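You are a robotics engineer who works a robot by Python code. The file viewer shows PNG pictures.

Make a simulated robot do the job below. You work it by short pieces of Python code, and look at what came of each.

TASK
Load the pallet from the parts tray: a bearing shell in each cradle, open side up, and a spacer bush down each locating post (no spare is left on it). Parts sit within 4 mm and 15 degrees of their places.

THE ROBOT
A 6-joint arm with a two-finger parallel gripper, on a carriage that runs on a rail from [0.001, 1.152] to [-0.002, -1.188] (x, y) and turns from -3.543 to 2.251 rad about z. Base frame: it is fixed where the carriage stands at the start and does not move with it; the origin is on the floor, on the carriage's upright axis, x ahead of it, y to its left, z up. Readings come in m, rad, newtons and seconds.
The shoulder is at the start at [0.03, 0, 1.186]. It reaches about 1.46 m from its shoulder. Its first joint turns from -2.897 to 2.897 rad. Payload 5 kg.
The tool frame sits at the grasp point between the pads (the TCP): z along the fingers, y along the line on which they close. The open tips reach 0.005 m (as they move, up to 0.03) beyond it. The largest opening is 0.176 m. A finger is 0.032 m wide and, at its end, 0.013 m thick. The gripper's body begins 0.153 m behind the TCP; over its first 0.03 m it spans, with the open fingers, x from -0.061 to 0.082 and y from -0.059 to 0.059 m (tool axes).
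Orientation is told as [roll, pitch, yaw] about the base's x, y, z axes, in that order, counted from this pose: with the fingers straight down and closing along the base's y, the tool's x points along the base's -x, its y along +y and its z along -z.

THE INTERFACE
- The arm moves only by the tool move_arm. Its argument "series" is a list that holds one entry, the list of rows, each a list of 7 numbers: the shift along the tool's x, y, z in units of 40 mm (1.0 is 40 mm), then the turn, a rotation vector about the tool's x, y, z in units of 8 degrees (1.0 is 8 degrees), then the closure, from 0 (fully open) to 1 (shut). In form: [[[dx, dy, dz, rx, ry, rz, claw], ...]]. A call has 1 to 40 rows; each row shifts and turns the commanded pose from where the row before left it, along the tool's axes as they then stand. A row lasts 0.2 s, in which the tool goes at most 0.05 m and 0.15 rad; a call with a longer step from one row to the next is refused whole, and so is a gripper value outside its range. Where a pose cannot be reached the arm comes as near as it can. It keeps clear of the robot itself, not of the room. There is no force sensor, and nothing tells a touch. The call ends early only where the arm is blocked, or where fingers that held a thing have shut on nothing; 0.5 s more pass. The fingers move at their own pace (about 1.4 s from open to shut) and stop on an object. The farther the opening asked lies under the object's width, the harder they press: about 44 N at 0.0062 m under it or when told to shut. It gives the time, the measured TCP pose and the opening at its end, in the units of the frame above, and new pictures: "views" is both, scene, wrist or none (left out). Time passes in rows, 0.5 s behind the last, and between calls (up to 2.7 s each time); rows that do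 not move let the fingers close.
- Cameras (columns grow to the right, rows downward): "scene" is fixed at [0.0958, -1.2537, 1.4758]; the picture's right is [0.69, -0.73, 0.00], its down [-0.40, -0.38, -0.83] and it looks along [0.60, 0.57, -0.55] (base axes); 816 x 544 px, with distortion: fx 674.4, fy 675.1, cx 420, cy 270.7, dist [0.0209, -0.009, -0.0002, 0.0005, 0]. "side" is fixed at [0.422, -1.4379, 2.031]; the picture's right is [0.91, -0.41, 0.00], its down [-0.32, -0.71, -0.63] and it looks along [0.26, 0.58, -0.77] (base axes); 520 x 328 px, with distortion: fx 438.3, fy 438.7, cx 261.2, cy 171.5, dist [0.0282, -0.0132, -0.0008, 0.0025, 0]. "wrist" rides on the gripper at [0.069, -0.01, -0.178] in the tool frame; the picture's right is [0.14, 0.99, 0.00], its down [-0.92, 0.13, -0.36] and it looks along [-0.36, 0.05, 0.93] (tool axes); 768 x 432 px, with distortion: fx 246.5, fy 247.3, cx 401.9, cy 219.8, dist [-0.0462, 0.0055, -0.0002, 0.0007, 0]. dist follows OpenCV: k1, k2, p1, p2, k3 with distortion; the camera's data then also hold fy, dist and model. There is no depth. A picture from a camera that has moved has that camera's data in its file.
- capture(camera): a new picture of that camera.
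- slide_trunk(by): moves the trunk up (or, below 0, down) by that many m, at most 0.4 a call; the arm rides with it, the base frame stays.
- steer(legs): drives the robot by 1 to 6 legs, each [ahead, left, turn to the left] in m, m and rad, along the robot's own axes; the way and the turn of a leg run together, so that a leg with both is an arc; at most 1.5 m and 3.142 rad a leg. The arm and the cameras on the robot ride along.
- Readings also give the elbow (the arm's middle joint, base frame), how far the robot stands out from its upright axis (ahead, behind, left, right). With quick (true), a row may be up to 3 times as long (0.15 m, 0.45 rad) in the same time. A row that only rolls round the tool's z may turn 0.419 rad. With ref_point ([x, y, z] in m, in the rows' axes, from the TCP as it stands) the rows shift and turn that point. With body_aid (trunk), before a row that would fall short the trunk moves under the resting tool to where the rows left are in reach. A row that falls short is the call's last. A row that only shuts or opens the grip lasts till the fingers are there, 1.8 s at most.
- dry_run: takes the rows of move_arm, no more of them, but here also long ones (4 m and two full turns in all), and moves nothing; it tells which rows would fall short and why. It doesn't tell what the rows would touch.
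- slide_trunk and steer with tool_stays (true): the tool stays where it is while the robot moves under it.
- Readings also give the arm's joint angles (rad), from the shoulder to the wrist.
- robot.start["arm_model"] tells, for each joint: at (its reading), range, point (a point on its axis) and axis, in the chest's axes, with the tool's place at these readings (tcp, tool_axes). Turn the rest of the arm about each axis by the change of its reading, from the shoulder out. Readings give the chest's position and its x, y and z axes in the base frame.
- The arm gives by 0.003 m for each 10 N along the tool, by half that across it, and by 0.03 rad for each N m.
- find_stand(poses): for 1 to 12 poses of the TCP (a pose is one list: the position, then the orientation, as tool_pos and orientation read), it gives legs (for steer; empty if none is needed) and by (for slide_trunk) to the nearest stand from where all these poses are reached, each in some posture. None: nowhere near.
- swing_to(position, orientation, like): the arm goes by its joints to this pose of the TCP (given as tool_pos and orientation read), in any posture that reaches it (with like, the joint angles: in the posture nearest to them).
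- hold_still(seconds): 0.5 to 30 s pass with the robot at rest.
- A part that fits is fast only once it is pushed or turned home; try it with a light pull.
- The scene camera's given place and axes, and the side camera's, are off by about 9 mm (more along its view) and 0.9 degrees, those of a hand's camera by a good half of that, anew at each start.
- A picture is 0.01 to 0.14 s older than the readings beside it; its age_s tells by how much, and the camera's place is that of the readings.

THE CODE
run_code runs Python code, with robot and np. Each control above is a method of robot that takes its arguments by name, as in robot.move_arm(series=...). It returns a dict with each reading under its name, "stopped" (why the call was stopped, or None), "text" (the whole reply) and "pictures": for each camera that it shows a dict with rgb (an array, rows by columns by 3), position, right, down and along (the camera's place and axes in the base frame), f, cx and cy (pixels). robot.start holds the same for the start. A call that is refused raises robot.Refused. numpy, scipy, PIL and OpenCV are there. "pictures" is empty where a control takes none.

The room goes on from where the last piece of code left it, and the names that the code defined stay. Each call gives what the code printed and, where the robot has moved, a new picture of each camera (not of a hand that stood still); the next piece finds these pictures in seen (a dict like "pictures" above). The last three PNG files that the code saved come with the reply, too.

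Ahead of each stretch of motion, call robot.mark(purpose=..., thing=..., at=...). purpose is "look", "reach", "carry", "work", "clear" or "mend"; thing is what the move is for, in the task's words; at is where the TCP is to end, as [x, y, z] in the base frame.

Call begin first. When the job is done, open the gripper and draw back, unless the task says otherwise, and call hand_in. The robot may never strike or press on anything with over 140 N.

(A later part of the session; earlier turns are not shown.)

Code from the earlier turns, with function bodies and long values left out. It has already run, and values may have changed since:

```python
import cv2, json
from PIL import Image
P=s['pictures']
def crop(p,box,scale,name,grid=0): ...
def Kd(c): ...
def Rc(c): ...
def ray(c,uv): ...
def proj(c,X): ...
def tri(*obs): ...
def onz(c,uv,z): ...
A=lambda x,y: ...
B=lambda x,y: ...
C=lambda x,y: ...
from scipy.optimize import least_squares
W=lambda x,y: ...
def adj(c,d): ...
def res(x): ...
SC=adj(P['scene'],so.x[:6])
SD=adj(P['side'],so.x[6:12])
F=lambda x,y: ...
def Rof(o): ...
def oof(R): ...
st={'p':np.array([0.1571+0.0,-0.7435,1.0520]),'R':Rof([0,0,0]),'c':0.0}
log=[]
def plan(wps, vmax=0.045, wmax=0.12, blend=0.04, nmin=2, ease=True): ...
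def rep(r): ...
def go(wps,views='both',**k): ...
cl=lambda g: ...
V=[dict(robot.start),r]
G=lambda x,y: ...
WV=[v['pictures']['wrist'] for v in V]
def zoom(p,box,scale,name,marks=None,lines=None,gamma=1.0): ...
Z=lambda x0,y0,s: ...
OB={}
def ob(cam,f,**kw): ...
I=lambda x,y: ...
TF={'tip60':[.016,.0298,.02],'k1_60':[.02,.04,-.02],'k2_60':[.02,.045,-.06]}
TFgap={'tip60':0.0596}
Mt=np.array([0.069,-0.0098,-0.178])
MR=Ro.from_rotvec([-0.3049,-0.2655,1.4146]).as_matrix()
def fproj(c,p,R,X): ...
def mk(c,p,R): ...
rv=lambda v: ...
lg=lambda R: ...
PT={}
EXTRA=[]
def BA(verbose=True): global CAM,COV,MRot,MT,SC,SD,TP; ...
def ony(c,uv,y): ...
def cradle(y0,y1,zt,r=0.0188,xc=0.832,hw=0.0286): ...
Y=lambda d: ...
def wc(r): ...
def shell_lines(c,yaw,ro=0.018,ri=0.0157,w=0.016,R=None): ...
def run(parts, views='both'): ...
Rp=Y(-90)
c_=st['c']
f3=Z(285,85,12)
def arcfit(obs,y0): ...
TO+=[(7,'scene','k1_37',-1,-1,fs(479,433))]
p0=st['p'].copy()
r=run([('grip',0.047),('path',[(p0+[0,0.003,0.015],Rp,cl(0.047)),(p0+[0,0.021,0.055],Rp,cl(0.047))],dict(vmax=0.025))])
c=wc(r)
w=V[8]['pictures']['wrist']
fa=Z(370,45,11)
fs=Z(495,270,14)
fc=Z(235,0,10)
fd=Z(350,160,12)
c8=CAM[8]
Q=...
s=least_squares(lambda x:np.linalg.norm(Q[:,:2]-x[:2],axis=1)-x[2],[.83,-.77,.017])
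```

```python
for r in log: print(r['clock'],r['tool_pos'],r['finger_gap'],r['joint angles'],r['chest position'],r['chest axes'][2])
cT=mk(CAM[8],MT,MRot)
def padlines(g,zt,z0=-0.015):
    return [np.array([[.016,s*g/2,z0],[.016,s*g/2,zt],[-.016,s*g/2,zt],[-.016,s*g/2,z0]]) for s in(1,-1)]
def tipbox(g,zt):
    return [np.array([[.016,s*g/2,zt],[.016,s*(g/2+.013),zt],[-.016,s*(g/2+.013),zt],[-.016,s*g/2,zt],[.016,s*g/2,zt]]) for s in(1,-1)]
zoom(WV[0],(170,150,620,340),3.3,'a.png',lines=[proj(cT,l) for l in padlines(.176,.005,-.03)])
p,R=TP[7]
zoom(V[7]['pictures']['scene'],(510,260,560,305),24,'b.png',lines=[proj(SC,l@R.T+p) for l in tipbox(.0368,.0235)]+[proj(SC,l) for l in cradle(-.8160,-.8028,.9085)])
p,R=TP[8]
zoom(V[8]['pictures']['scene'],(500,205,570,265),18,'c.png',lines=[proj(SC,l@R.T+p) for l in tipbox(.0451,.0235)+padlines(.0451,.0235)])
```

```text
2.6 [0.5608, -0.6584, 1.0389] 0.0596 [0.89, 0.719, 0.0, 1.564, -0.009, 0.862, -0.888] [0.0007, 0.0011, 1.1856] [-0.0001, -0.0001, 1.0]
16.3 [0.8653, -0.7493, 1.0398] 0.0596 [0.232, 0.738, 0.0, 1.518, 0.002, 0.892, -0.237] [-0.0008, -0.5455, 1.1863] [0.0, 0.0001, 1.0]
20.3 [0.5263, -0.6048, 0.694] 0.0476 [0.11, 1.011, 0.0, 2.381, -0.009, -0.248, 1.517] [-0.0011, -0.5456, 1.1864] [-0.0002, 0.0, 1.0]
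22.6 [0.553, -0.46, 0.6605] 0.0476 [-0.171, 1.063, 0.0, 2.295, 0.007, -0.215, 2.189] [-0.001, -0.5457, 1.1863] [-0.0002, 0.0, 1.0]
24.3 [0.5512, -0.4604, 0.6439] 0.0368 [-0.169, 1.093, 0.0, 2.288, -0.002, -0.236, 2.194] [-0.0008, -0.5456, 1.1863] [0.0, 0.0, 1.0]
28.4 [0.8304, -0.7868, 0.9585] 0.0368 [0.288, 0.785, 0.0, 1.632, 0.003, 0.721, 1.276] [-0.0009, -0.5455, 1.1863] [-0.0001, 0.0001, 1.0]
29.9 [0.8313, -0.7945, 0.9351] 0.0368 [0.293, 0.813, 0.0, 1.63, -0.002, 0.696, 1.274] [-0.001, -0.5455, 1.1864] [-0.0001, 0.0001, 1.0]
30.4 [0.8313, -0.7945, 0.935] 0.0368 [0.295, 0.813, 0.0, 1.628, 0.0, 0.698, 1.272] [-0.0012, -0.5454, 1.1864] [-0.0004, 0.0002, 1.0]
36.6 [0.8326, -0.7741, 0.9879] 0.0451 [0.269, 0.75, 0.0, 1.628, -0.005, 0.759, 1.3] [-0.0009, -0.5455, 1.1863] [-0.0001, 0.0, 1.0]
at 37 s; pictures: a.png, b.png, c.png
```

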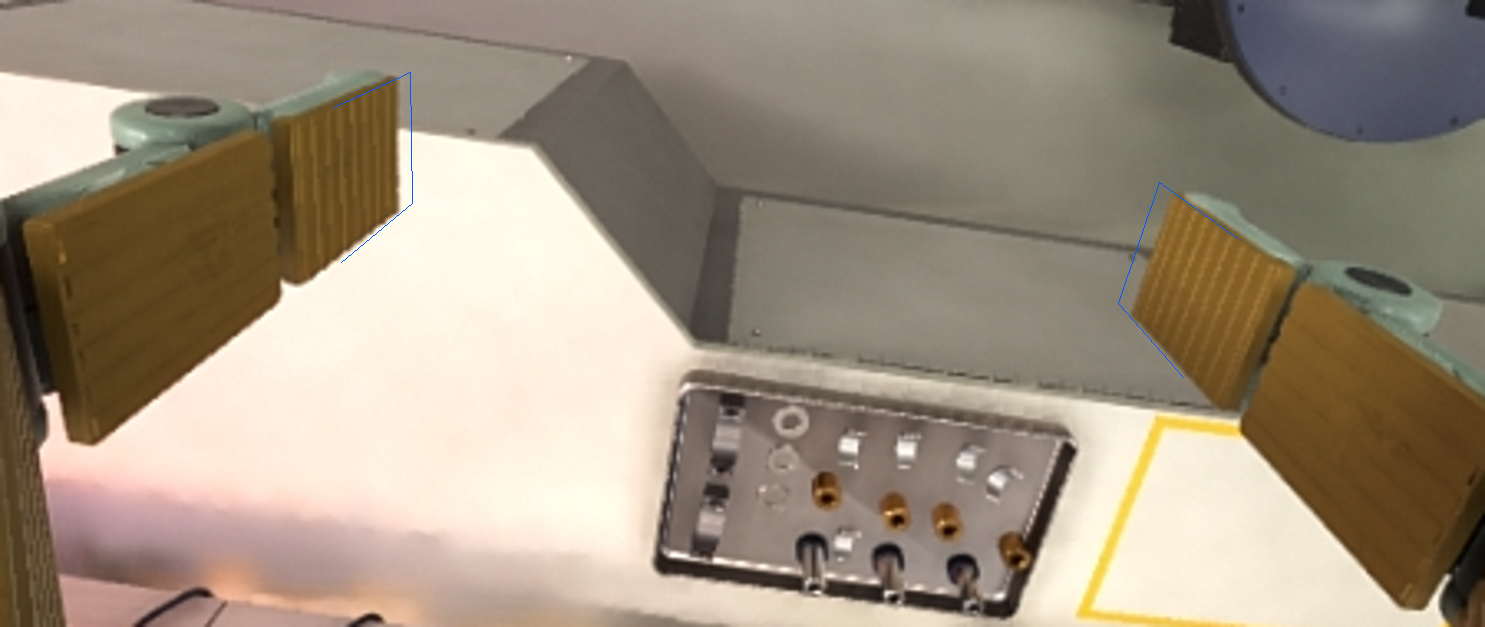

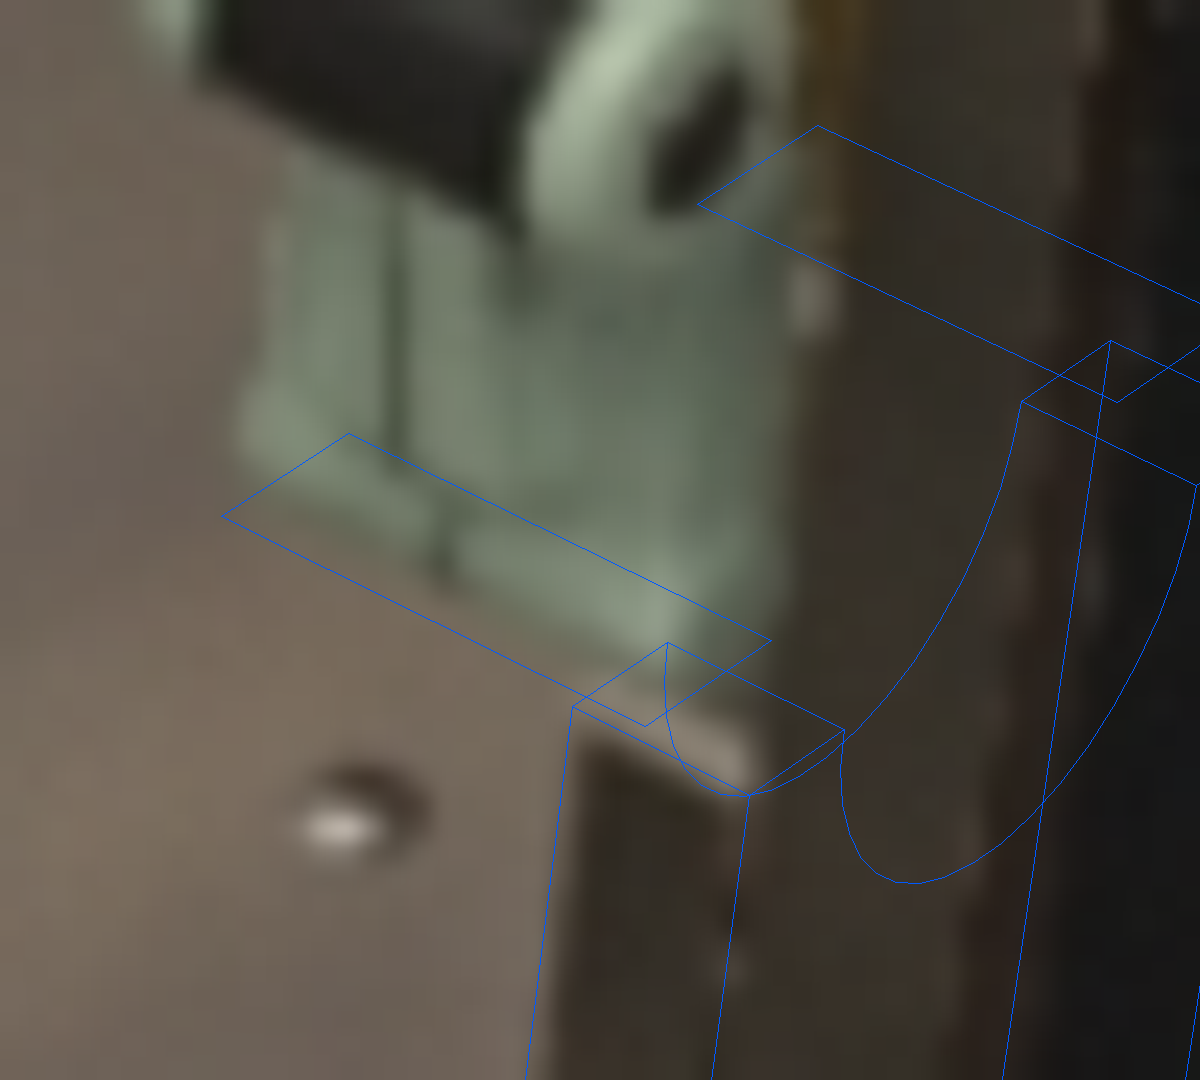

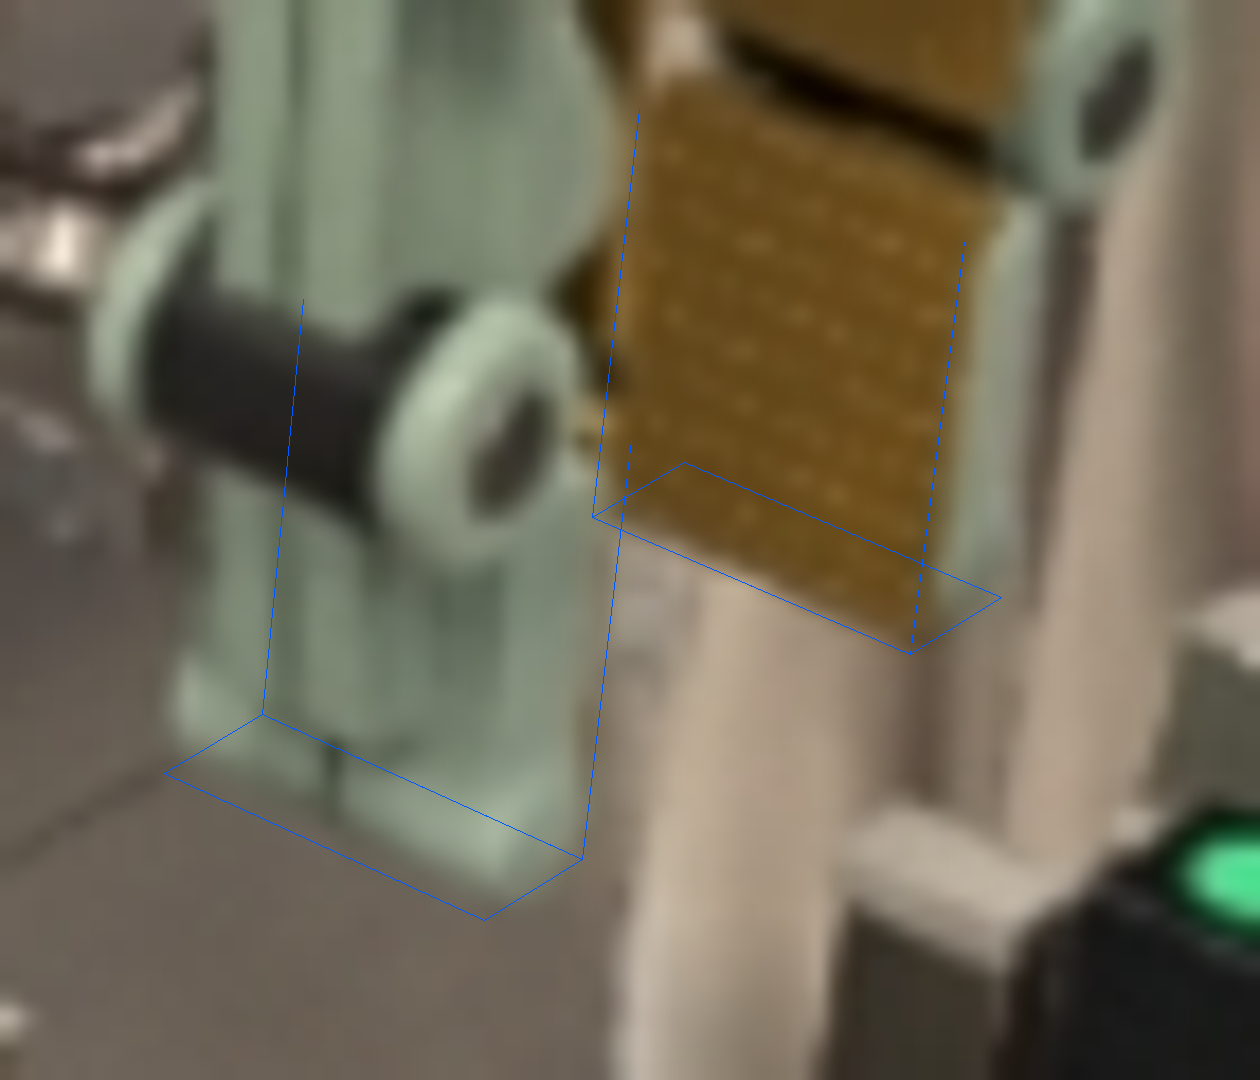

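```python
ims=[]
for i in (4,5,7,6):
    p,R=TP[i]; q=V[i]['joint angles']; a=-q[0]-0.0053; ax=np.array([-np.sin(a),np.cos(a),0]); c=p-R[:,2]*0.333
    u=proj(SC,c-ax*0.05); box=(int(u[0])-50,int(u[1])-45,int(u[0])+40,int(u[1])+35)
    ims.append(zoom(V[i]['pictures']['scene'],box,7,None,lines=[proj(SC,[c+ax*.06,c-ax*.1]),proj(SC,[c+ax*.06+[0,0,.006],c-ax*.1+[0,0,.006]])]))
im=Image.new('RGB',(1260,1120)); [im.paste(i,(630*(k%2),560*(k//2))) for k,i in enumerate(ims)]; im.save('a.png')
p,R=TP[2]
Ls=[np.array([[.045,.059,z],[.045,-.059,z],[-.045,-.059,z],[-.045,.059,z],[.045,.059,z]])@R.T+p for z in(-.153,)]
p,R=TP[1]
Ls=[np.array([[.045,.059,z],[.045,-.059,z],[-.045,-.059,z],[-.045,.059,z],[.045,.059,z]])@R.T+p for z in(-.153,)]
zoom(V[1]['pictures']['scene'],(255,20,405,160),8,'b.png',lines=[proj(SC,l) for l in Ls])
```

```text
at 37 s; pictures: a.png, b.png
```

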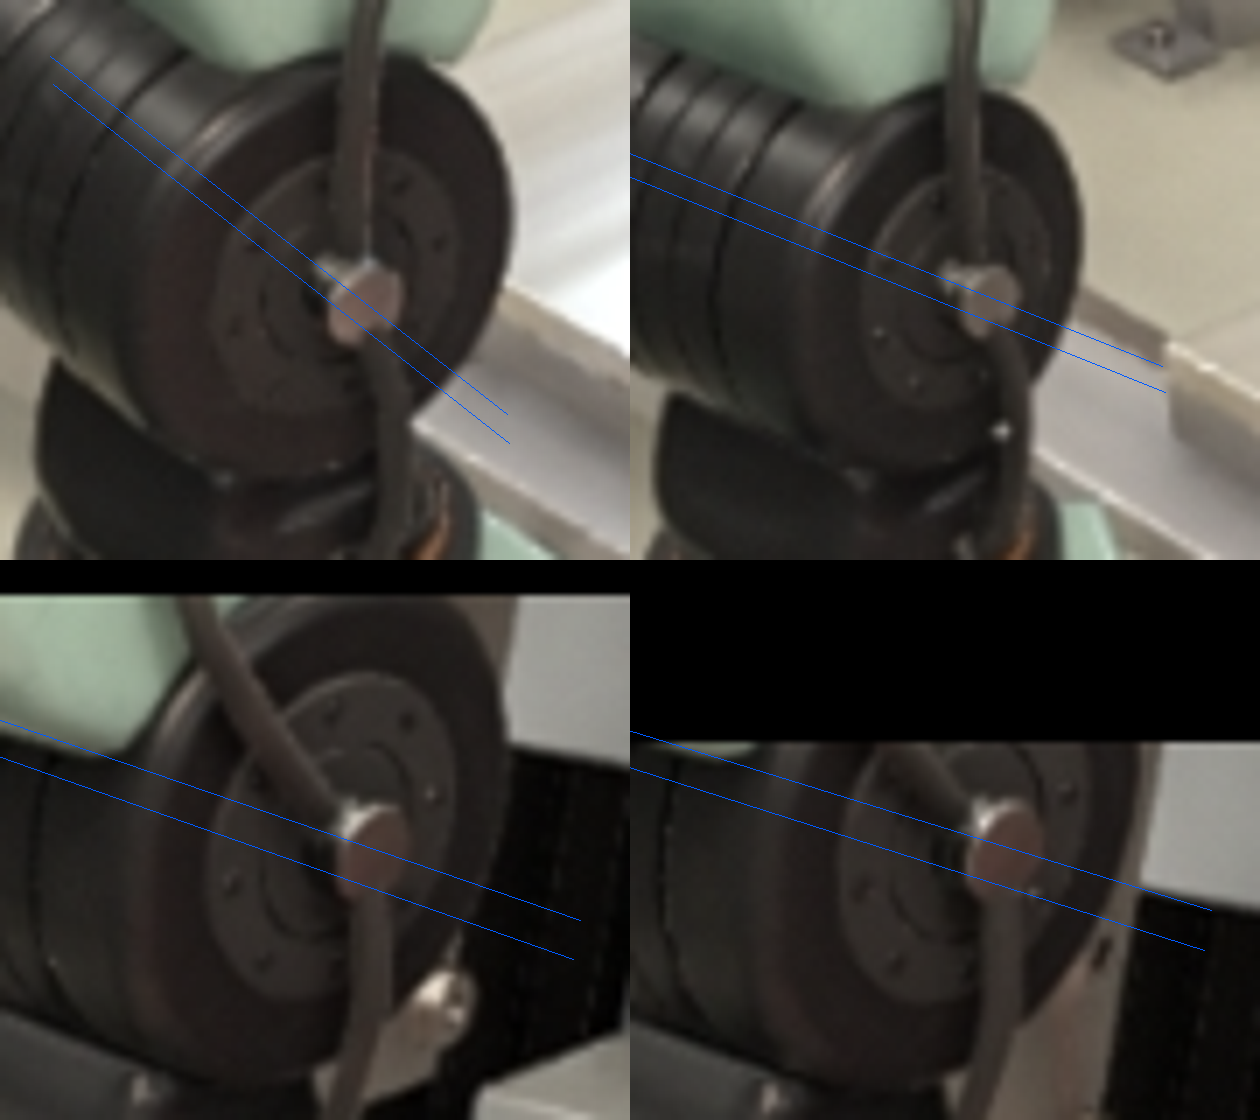

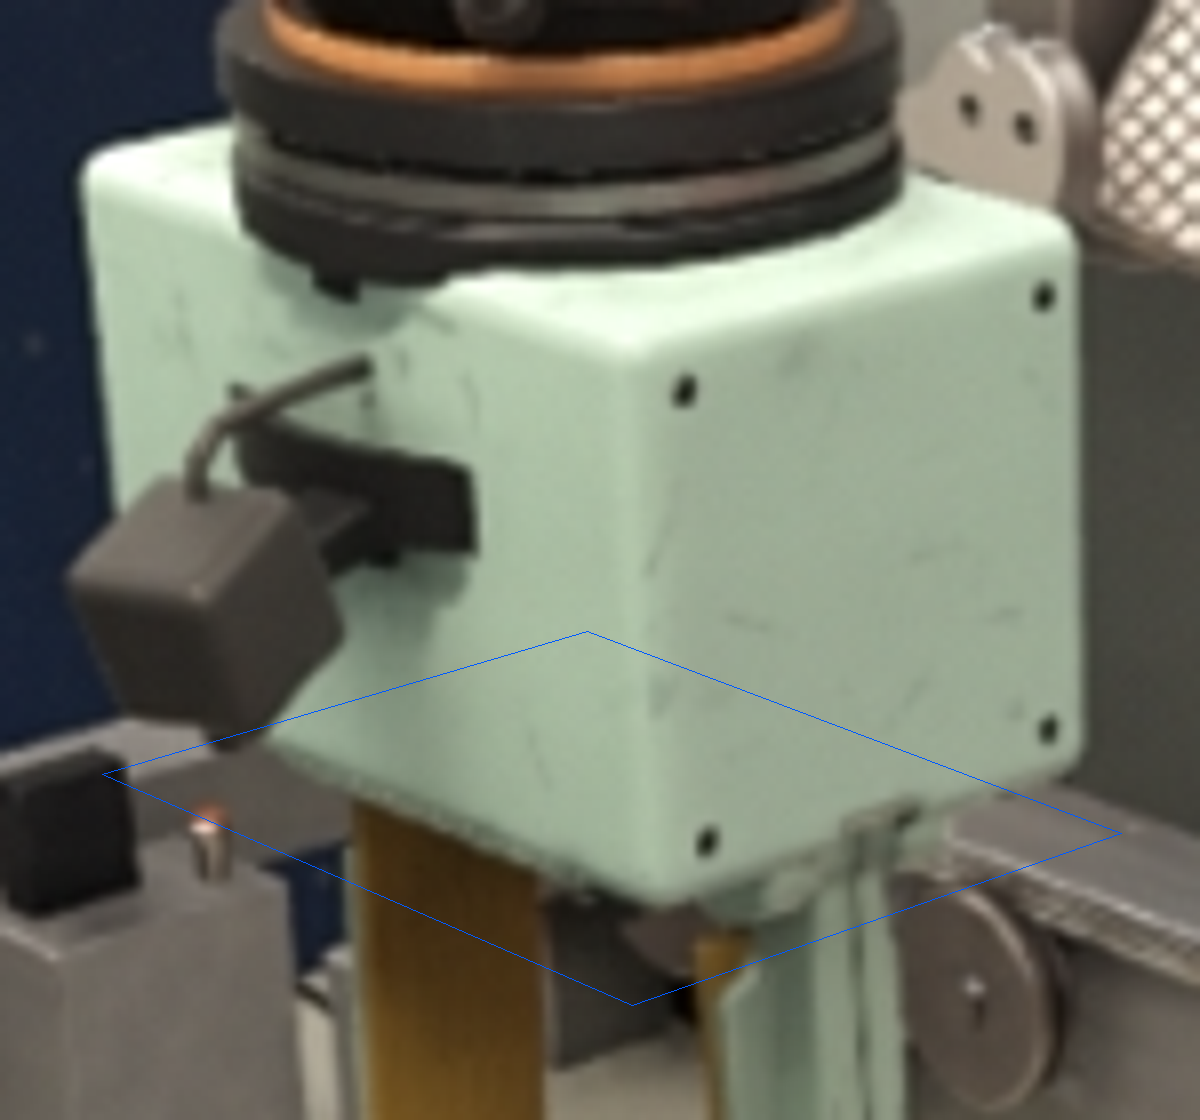

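```python
def BA(verbose=False):
    global SC,SD,CAM,TP,MT,MRot
    nm=[n for n in OB if len(OB[n])>=2]; tf=list(TF); nv=len(V)
    wv=[v['pictures']['wrist'] for v in V]; Rw=[Rc(w) for w in wv]; Rt=[Rof(v['orientation']) for v in V]; Rf={k:Rc(P[k]) for k in('scene','side')}
    intr=lambda k:P[k] if isinstance(k,str) else wv[k]
    for n in nm:
        if n not in PT: PT[n]=tri(*[({'scene':SC,'side':SD}[k] if isinstance(k,str) else wc(V[k]),u) for k,u in OB[n].items()])[0]
    by={}
    for i,n in enumerate(nm):
        for k,u in OB[n].items(): by.setdefault(k,[[],[]]); by[k][0].append(i); by[k][1].append(u)
    o1=18+6*nv; o2=o1+3*len(tf)
    def un(x):
        cams={k:(P[k]['position']+x[6*i:6*i+3],rv(x[6*i+3:6*i+6])@Rf[k]) for i,k in enumerate(('scene','side'))}
        mt=Mt+x[12:15]; mr=rv(x[15:18])@MR; tp=[]
        for i in range(nv):
            d=x[18+6*i:24+6*i]; p=np.array(V[i]['tool_pos'])+d[:3]; R=rv(d[3:])@Rt[i]; tp.append((p,R)); cams[i]=(p+R@mt,R@mr)
        return cams,tp,mt,mr,dict(zip(tf,x[o1:o2].reshape(-1,3))),x[o2:].reshape(-1,3)
    def res(x,lab=None):
        cams,tp,mt,mr,T,X=un(x); r=[]
        for k,(ii,uu) in by.items():
            e=(fproj(intr(k),*cams[k],X[ii])-np.array(uu)); r.append(e.ravel()/.3)
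            if lab is not None: lab+=[(k,nm[i],ee) for i,ee in zip(ii,e)]
        for vi,cam,ft,sx,sy,u in TO:
            Xw=tp[vi][0]+tp[vi][1]@(T[ft]*[sx,sy,1]); k=vi if cam=='w' else cam
            e=fproj(intr(k),*cams[k],Xw)-u; r.append(e/.35)
            if lab is not None: lab.append(((vi,cam),(ft,sx,sy),e))
        for ft,g in TFgap.items(): r.append([(T[ft][1]-g/2)/.0004])
        r.append([(T['cap'][0]-T['cap'][1])/.0001,(T['cap'][2]+.333)/.0005])
        for i,sc in enumerate([1,1,.7]): r+=[x[6*i:6*i+3]/(.007*sc),x[6*i+3:6*i+6]/(.01*sc)]
        for i in range(nv):
            d=x[18+6*i:24+6*i]; p,R=tp[i]
            r+=[d[:3]/.0007,d[3:]/.0015,(p+R@Mt-wv[i]['position'])/.001,cv2.Rodrigues(Rw[i].T@R@MR)[0].ravel()/.0015]
        D=dict(zip(nm,X))
        for fn in EXTRA: r.append(np.atleast_1d(fn(D)))
        return np.concatenate(r)
    x0=np.r_[np.zeros(o1),np.ravel([TF[t] for t in tf]),np.ravel([PT[n] for n in nm])]
    so=least_squares(res,x0,x_scale=.001,max_nfev=6); so=least_squares(res,so.x,loss='soft_l1',f_scale=2,x_scale=.001,max_nfev=8)
    cams,TP,MT,MRot,T,X=un(so.x); TF.update(T); PT.update(zip(nm,X))
    CAM={k:mk(intr(k),*cams[k]) for k in cams}; SC,SD=CAM['scene'],CAM['side']
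    lab=[];res(so.x,lab)
    print('cost',so.cost,'n',len(so.fun)-len(so.x)); print(so.x[:18].reshape(3,6))
    print('big',[(a,b,c.round(1)) for a,b,c in lab if np.abs(c).max()>.8])
    if verbose: print(so.x[18:o1].reshape(-1,6)); print(T)
TF['cap']=[.06,.06,-.333]
for i,uu in zip((4,5,7,6),[(367,306),(993-630,301),(376,851-560),(1009-630,851-560)]):
    p,R=TP[i]; q=V[i]['joint angles']; a=-q[0]-0.0053; ax=np.array([-np.sin(a),np.cos(a),0]); c=p-R[:,2]*0.333
    u=proj(SC,c-ax*0.05); d=R.T@(-ax)
    TO.append((i,'scene','cap',d[0],d[1],Z(int(u[0])-50,int(u[1])-45,7)(*uu)))
OB['lb'].pop(8)
BA(True)
for k in('hb','hc','hd','he','hf','hg','hh','la','lb','lc','ld','le','lf','lg','lh','F0','F1','post1top','post2top','post3top','blk','palletcorner','dimple','green','B0','B1','C0','C1','ear' if 0 else 'tall3'): print(k,PT[k])
for i in range(len(V)): print(i,TP[i][0],oof(TP[i][1]))
```

```text
cost 126.45742680684621 n 411
[[ 0.0041  0.0093 -0.0066 -0.0047 -0.0114  0.0127]
 [ 0.0003  0.0043 -0.0016 -0.0133  0.0051  0.0078]
 [-0.0077 -0.002   0.006   0.0055 -0.0068 -0.0098]]
big [('scene', 'palletcorner', array([-1.3,  0.1])), (0, 'w1', array([0.1, 0.8]))]
[[ 0.0002  0.0004 -0.0005 -0.0019 -0.0002 -0.0001]
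 [-0.0002  0.0001  0.0001  0.0005 -0.     -0.0008]
 [-0.0004  0.0001 -0.0004 -0.0009  0.0004 -0.0005]
 [-0.0002 -0.0002  0.0011  0.0012 -0.0003  0.0005]
 [-0.      0.0011 -0.0002  0.0002 -0.0007 -0.    ]
 [-0.0002  0.0004  0.     -0.0012  0.0003  0.0013]
 [ 0.0011 -0.0003 -0.      0.0009 -0.0002  0.0006]
 [ 0.      0.0005  0.001   0.0006 -0.0004  0.0003]
 [-0.0015  0.001  -0.0009  0.0001  0.     -0.0002]]
{'tip60': array([0.0156, 0.0301, 0.0292]), 'k1_60': array([ 0.0171,  0.0478, -0.0157]), 'k2_60': array([ 0.0171,  0.049 , -0.0657]), 'tip48': array([0.0154, 0.0238, 0.029 ]), 'k1_48': array([ 0.017 ,  0.0418, -0.0154]), 'k2_48': array([ 0.0171,  0.0429, -0.0658]), 'tip37': array([0.0148, 0.0182, 0.0315]), 'k1_37': array([ 0.0172,  0.0357, -0.0161]), 'cap': array([ 0.0537,  0.0537, -0.3331])}
hb [ 0.8029 -0.8158  0.9703]
hc [ 0.8129 -0.8155  0.9717]
hd [ 0.813  -0.8325  0.9719]
he [ 0.8508 -0.8327  0.9719]
hf [ 0.8508 -0.8155  0.9718]
hg [ 0.8604 -0.8159  0.9711]
hh [ 0.8605 -0.8329  0.9717]
la [ 0.8037 -0.8165  0.9024]
lb [ 0.803  -0.803   0.9023]
lc [ 0.8129 -0.8028  0.9024]
ld [ 0.8132 -0.8166  0.9024]
le [ 0.8513 -0.817   0.9023]
lf [ 0.8512 -0.803   0.9024]
lg [ 0.86   -0.8032  0.9023]
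lh [ 0.8601 -0.817   0.9023]
F0 [ 0.8105 -0.7742  0.8141]
F1 [ 0.8426 -0.7682  0.8154]
post1top [ 0.8184 -0.5921  0.9274]
post2top [ 0.8032 -0.6708  0.9201]
post3top [ 0.864  -0.6719  0.9212]
blk [ 0.8328 -0.706   0.8911]
palletcorner [ 0.7711 -0.865   0.8008]
dimple [ 0.9099 -0.7191  0.8001]
green [ 0.8118 -0.8478  0.9801]
B0 [ 0.5058 -0.5672  0.6214]
B1 [ 0.5391 -0.5649  0.6212]
C0 [ 0.5114 -0.5061  0.6197]
C1 [ 0.545  -0.5088  0.6203]
tall3 [ 0.9407 -0.4575  0.9783]
0 [ 0.1571 -0.7429  1.0518] [ 0.0001 -0.0012 -0.0001]
1 [ 0.5606 -0.6583  1.039 ] [-0.0005  0.007   0.0042]
2 [ 0.559  -0.6583  1.0396] [-0.0009 -0.0036 -0.0015]
3 [ 0.8651 -0.7495  1.0409] [ 0.0032  0.0067 -0.0005]
4 [ 0.5263 -0.6037  0.6938] [-0.0013  0.0033 -1.622 ]
5 [ 0.5528 -0.4596  0.6605] [-0.0008 -0.0022 -2.0297]
6 [ 0.8315 -0.7871  0.9585] [ 0.0052  0.0009 -1.5704]
7 [ 0.8313 -0.794   0.9361] [ 0.0014 -0.0014 -1.5697]
8 [ 0.8311 -0.7731  0.987 ] [ 0.001  -0.0039 -1.5702]
at 37 s; pictures: none, as the robot has not moved
```

```python
th=np.radians(16); ya=np.radians(9.7)
e=np.array([np.cos(ya),np.sin(ya),0]); n=np.array([-np.sin(ya),np.cos(ya),0]); cF=np.array([0.8265,-0.7713,0.808])
Rk=rv(-th*e)@Y(-90+9.7)
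Fc=np.array([cF[0],cF[1],0.800])-n*0.006+[0,0,0.0015+0.0316*np.sin(th)]
pk=Fc-Rk@np.array([-0.0156,0,0.029]); print(pk,oof(Rk))
inh=Rk.T@(cF-pk); print('shell in hand',inh)
Rh=rv([-(np.pi/2-th),0,0])@Y(90); print('opening dir',Rh@Rk.T@n,'tool z',Rh[:,2],'tool x',Rh[:,0],oof(Rh))
ph=np.array([0.8318,-0.8241,0.9718+0.008])-Rh@inh; print(ph)
off=np.array([-0.0007,0.0015,0.0002])
save=dict(st)
rows,(p,R,c)=plan([(pk-off,Rk,st['c'])],vmax=.3,wmax=1); st.update(p=p,R=R)
from scipy.spatial.transform import Slerp
am=robot.start['arm_model']
def fk(q,chest=np.array([-0.001,-0.5455,1.1863]),hd=-0.0053):
    Rr=np.eye(3);t=np.zeros(3);out=[]
    for i in range(7):
        a=np.array(am['axis'][i]);pt=np.array(am['point'][i]); out.append(Rr@pt+t)
        if np.linalg.norm(a)>0:
            Ri=rv(a/np.linalg.norm(a)*(q[i]-am['at'][i])); t=Rr@(pt-Ri@pt)+t; Rr=Rr@Ri
    Rz=rv([0,0,hd]); return Rz@(Rr@np.array(am['tcp'])+t)+chest, Rz@Rr@np.array(am['tool_axes']).T, np.array(out)@Rz.T+chest
def ik(p,R,q0):
    s=least_squares(lambda q:np.r_[fk(q)[0]-p,.3*lg(R.T@fk(q)[1]),q[2]],q0); return s.x
print(fk(log[-1]['joint angles'])[0],fk(log[-3]['joint angles'])[0],fk(log[-4]['joint angles'])[0])
q=ik(pk,Rk,log[-1]['joint angles']);print(q)
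for yaws in ([-80.3,0,90],[-80.3,-180,-270]):
    qq=q.copy()
    for s in np.linspace(0,1,9):
        tilt=th+(np.pi/2-2*th)*s; R=rv([-tilt,0,0])@Y(yaws[0]+(yaws[2]-yaws[0])*s)
        qq=ik(np.array([0.82,-0.765-0.02*s,1.02]),R,qq); print(round(s,2),qq.round(2),fk(qq)[2][5],fk(qq)[2][3])
st.update(save)
```

```text
[ 0.8236 -0.7546  0.8338] [ 0.     -0.2793 -1.4015]
shell in hand [-0.0092  0.      0.0295]
opening dir [-0. -0.  1.] tool z [ 0.     -0.9613 -0.2756] tool x [-0.     -0.2756  0.9613] [-0.      1.2915  1.5708]
[ 0.8318 -0.7983  0.9968]
[ 0.8326 -0.773   0.9893] [ 0.8324 -0.7931  0.9359] [ 0.8312 -0.7872  0.9586]
[ 0.1455  0.901   0.      1.7764 -0.638   0.4549  1.8263]
0.0 [ 0.15  0.69  0.    1.71 -0.42  0.74  1.55] [ 0.82   -0.6732  1.3401] [ 0.4735 -0.6174  1.6566]
0.12 [ 0.11  0.7   0.    1.73 -0.61  0.76  1.37] [ 0.82   -0.6361  1.326 ] [ 0.4806 -0.5973  1.6525]
0.25 [ 0.06  0.72  0.    1.74 -0.78  0.81  1.18] [ 0.82   -0.601   1.3069] [ 0.4903 -0.578   1.6447]
0.38 [ 0.02  0.75 -0.    1.75 -0.93  0.87  0.96] [ 0.82   -0.5686  1.2833] [ 0.5024 -0.5594  1.6331]
0.5 [-0.01  0.78  0.    1.76 -1.05  0.95  0.72] [ 0.82   -0.5395  1.2555] [ 0.5166 -0.5419  1.6178]
0.62 [-0.05  0.82  0.    1.77 -1.15  1.04  0.45] [ 0.82   -0.5142  1.2239] [ 0.5325 -0.5257  1.5987]
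0.75 [-0.07  0.86  0.    1.77 -1.24  1.14  0.17] [ 0.82   -0.4931  1.189 ] [ 0.5494 -0.5111  1.576 ]
0.88 [-0.09  0.91 -0.    1.76 -1.3   1.25 -0.13] [ 0.82   -0.4765  1.1515] [ 0.567  -0.4987  1.55  ]
1.0 [-0.11  0.96  0.    1.75 -1.36  1.36 -0.44] [ 0.82   -0.4649  1.1118] [ 0.5847 -0.489   1.5209]
0.0 [ 0.15  0.69  0.    1.71 -0.42  0.74  1.55] [ 0.82   -0.6732  1.3401] [ 0.4735 -0.6174  1.6566]
0.12 [ 0.11  0.7  -0.    1.73 -0.61  0.76  2.16] [ 0.82  -0.636  1.326] [ 0.4806 -0.5973  1.6525]
0.25 [ 0.06  0.72  0.    1.74 -0.78  0.81  2.75] [ 0.82   -0.601   1.3069] [ 0.4903 -0.5779  1.6447]
0.38 [ 0.02  0.75  0.    1.75 -0.93  0.87  3.32] [ 0.82   -0.5686  1.2833] [ 0.5024 -0.5594  1.6331]
0.5 [-0.01  0.78  0.    1.76 -1.05  0.95  3.86] [ 0.82   -0.5395  1.2554] [ 0.5166 -0.5419  1.6177]
0.62 [-0.05  0.82  0.    1.77 -1.15  1.04  4.38] [ 0.82   -0.5142  1.2238] [ 0.5325 -0.5256  1.5987]
0.75 [-0.07  0.86 -0.    1.77 -1.24  1.14  4.88] [ 0.82   -0.4931  1.189 ] [ 0.5495 -0.5111  1.576 ]
0.88 [-0.09  0.91 -0.    1.76 -1.3   1.25  5.37] [ 0.82   -0.4765  1.1514] [ 0.567  -0.4987  1.5499]
1.0 [-0.11  0.96 -0.    1.75 -1.36  1.36  5.85] [ 0.82   -0.4649  1.1118] [ 0.5847 -0.489   1.5209]
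at 37 s; pictures: none, as the robot has not moved
```

```python
robot.mark(purpose='mend',thing='fallen bearing shell',at=[float(v) for v in pk])
r=run([('path',[(pk-off+[0,0,0.028],Rk,cl(0.047))],dict(vmax=0.03)),('wait',1)]); V.append(r)
c=wc(r); RF=np.array([e,[0,0,-1],n]).T
zoom(c,(340,160,480,300),10,'a.png',lines=[proj(c,l) for l in shell_lines(cF,0,R=RF)],marks=[proj(c,PT[k]) for k in('bolt','bolt3','lc','lf')])
zoom(r['pictures']['scene'],(470,250,570,360),12,'b.png')
print(r['chest axes'],fk(r['joint angles'])[0])
```

```text
t 38.4 pos [0.8239, -0.7546, 0.8626] ori [0.005, -0.281, -1.398] gap 0.0451 stopped None | cmd [ 0.8243 -0.7561  0.8616] [ 0.     -0.2793 -1.4015]
[[1.0, -0.0053, 0.0], [0.0053, 1.0, 0.0], [0.0, 0.0, 1.0]] [ 0.8244 -0.7538  0.862 ]
at 38 s; pictures: scene, wrist, side, a.png, b.png
```

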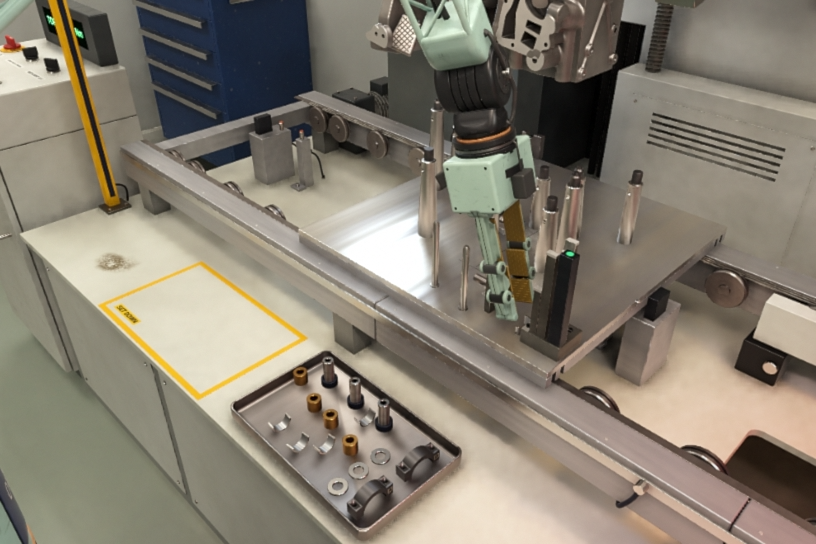

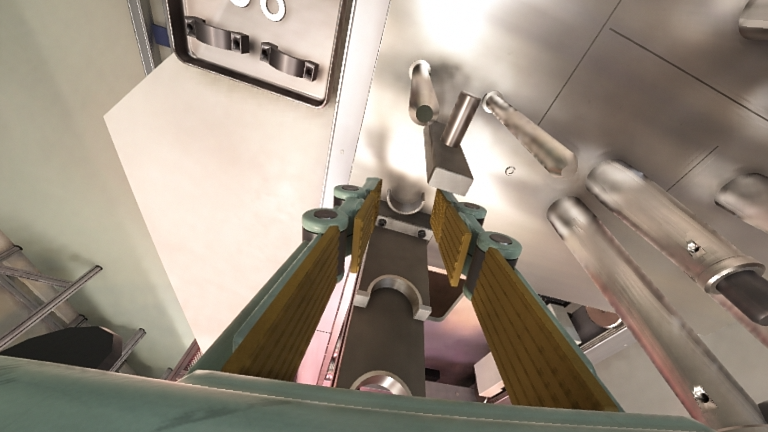

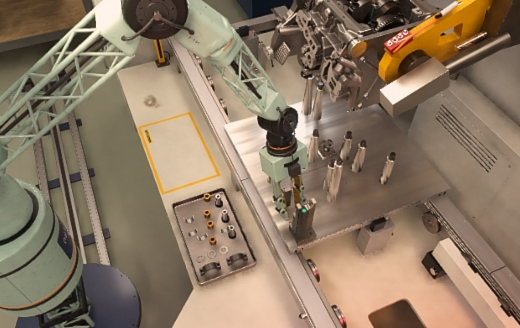

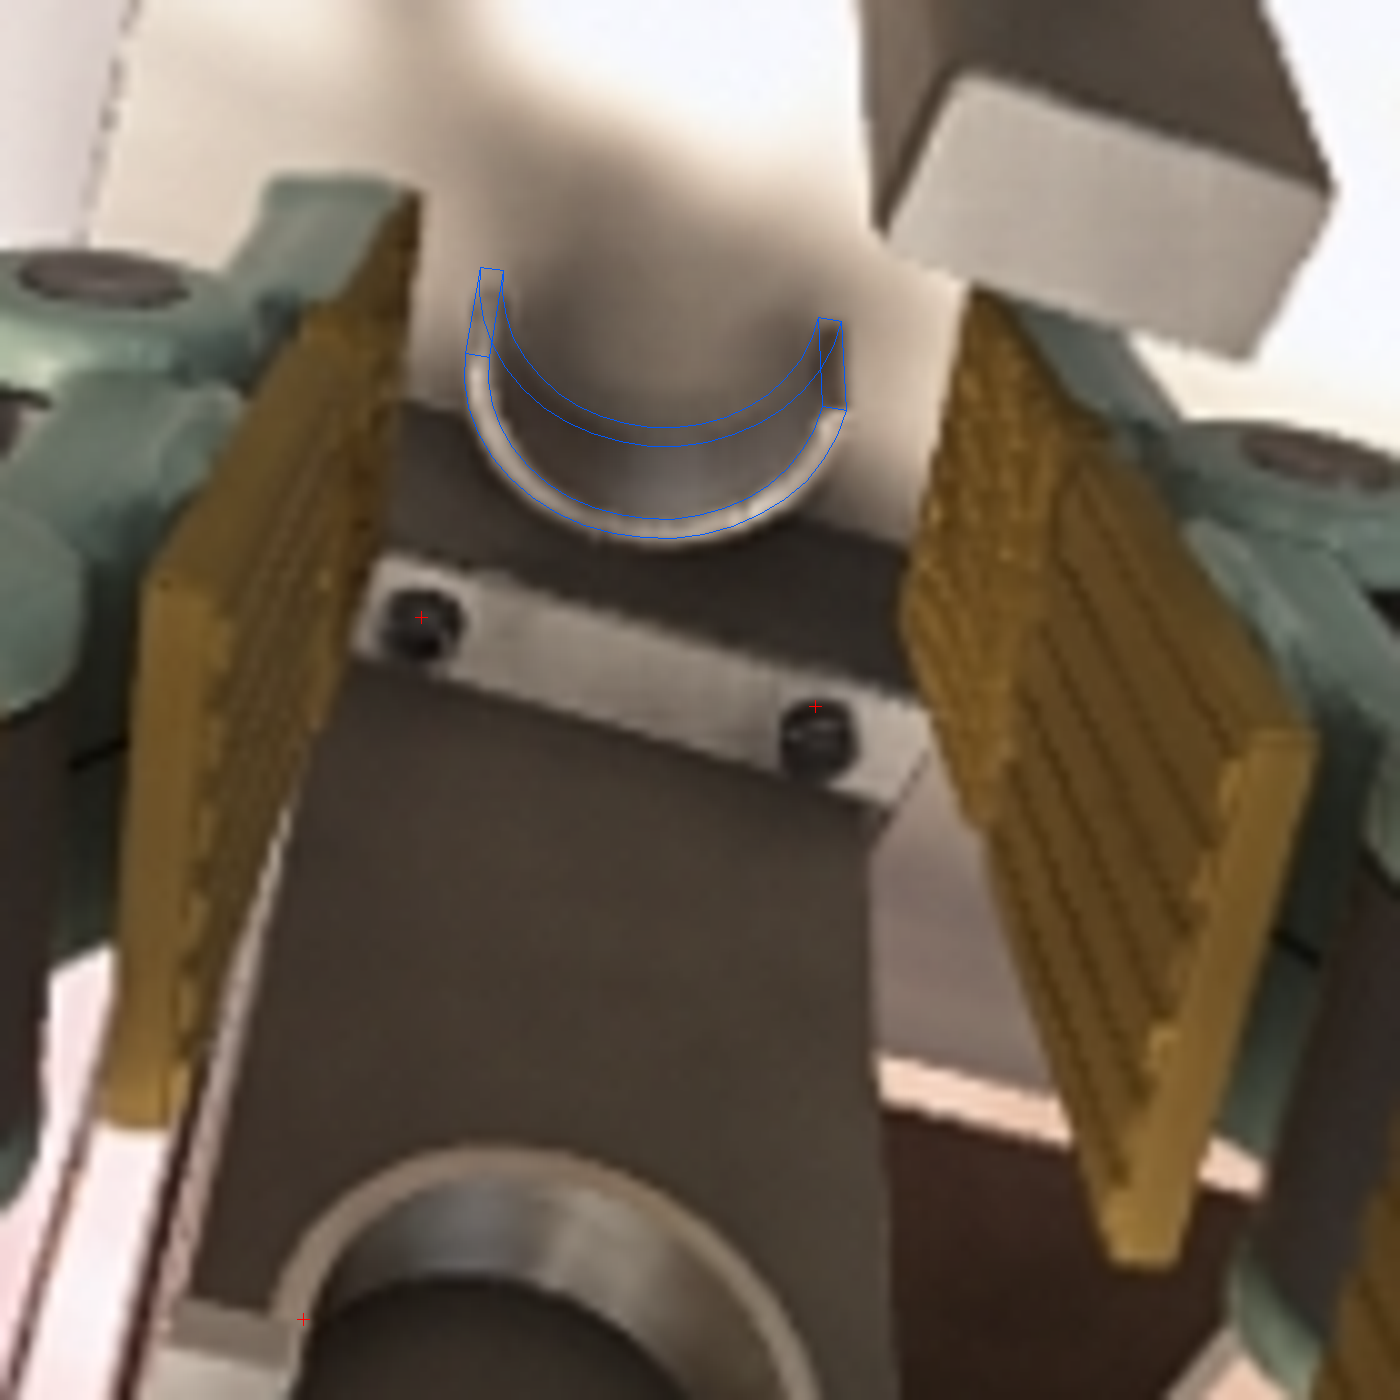

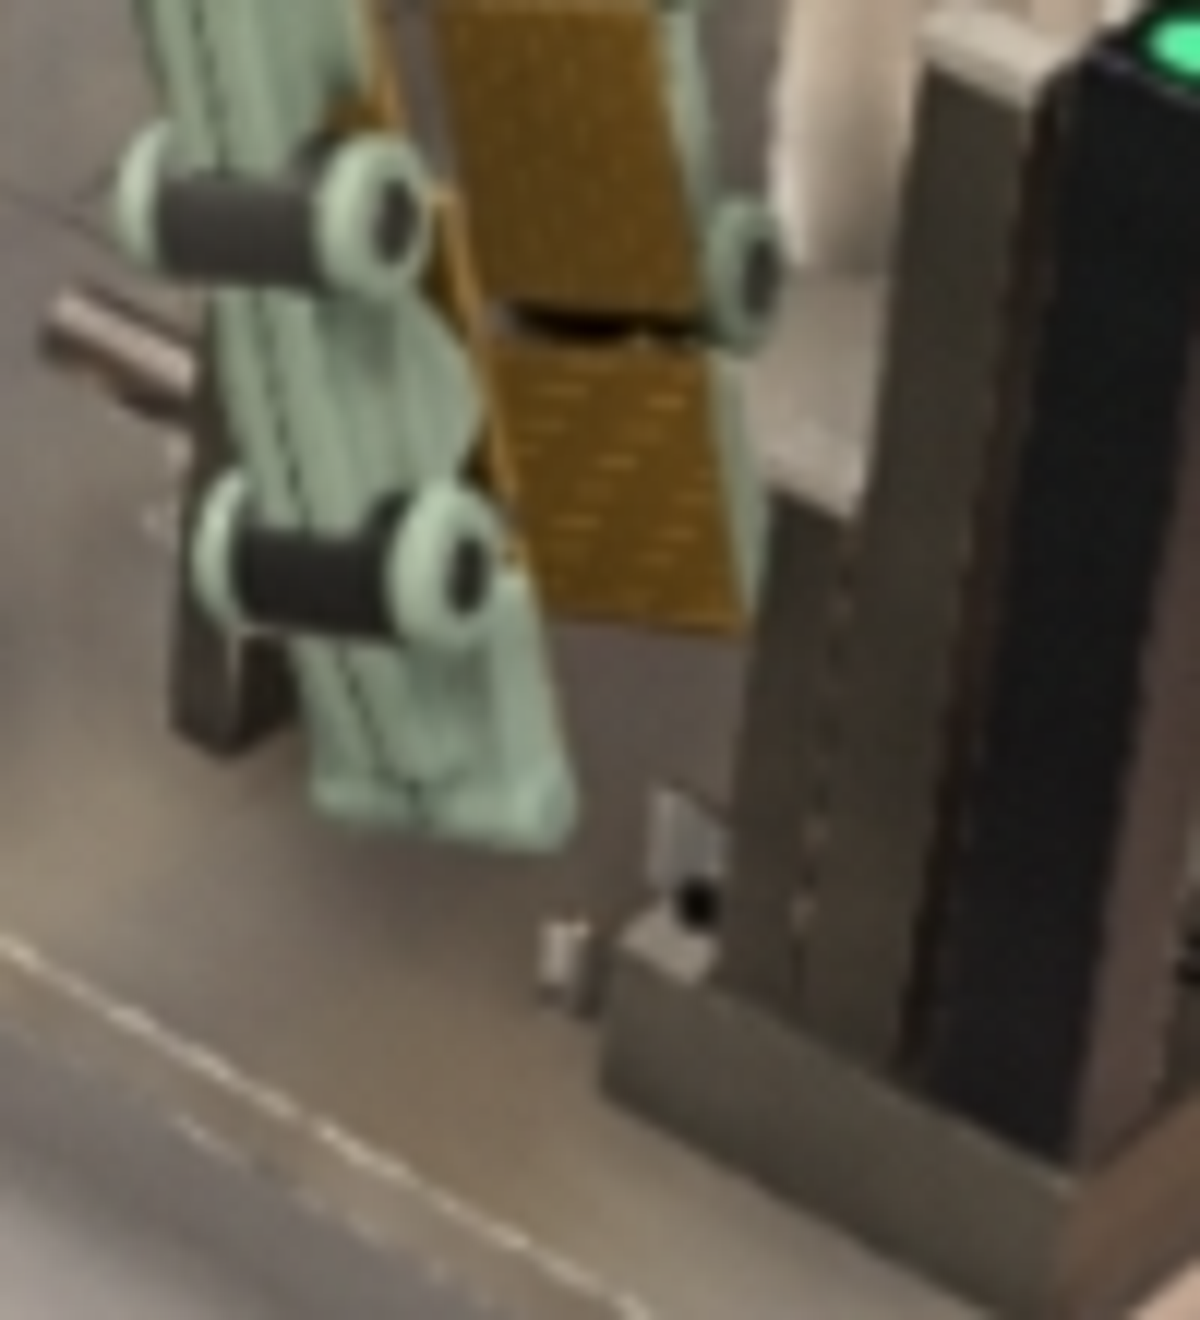

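```python
w=V[9]['pictures']['wrist']; c=wc(V[9])
zoom(w,(335,260,445,400),10,'a.png',marks=[proj(c,PT[k]) for k in('la','lb','lc','ld','le','lf','lg','lh')],gamma=.8)
zoom(w,(395,45,595,205),7,'b.png',marks=[proj(c,PT[k]) for k in('post2top','post3top','blk','dimple','post2bot')])
```

```text
at 38 s; pictures: a.png, b.png
```

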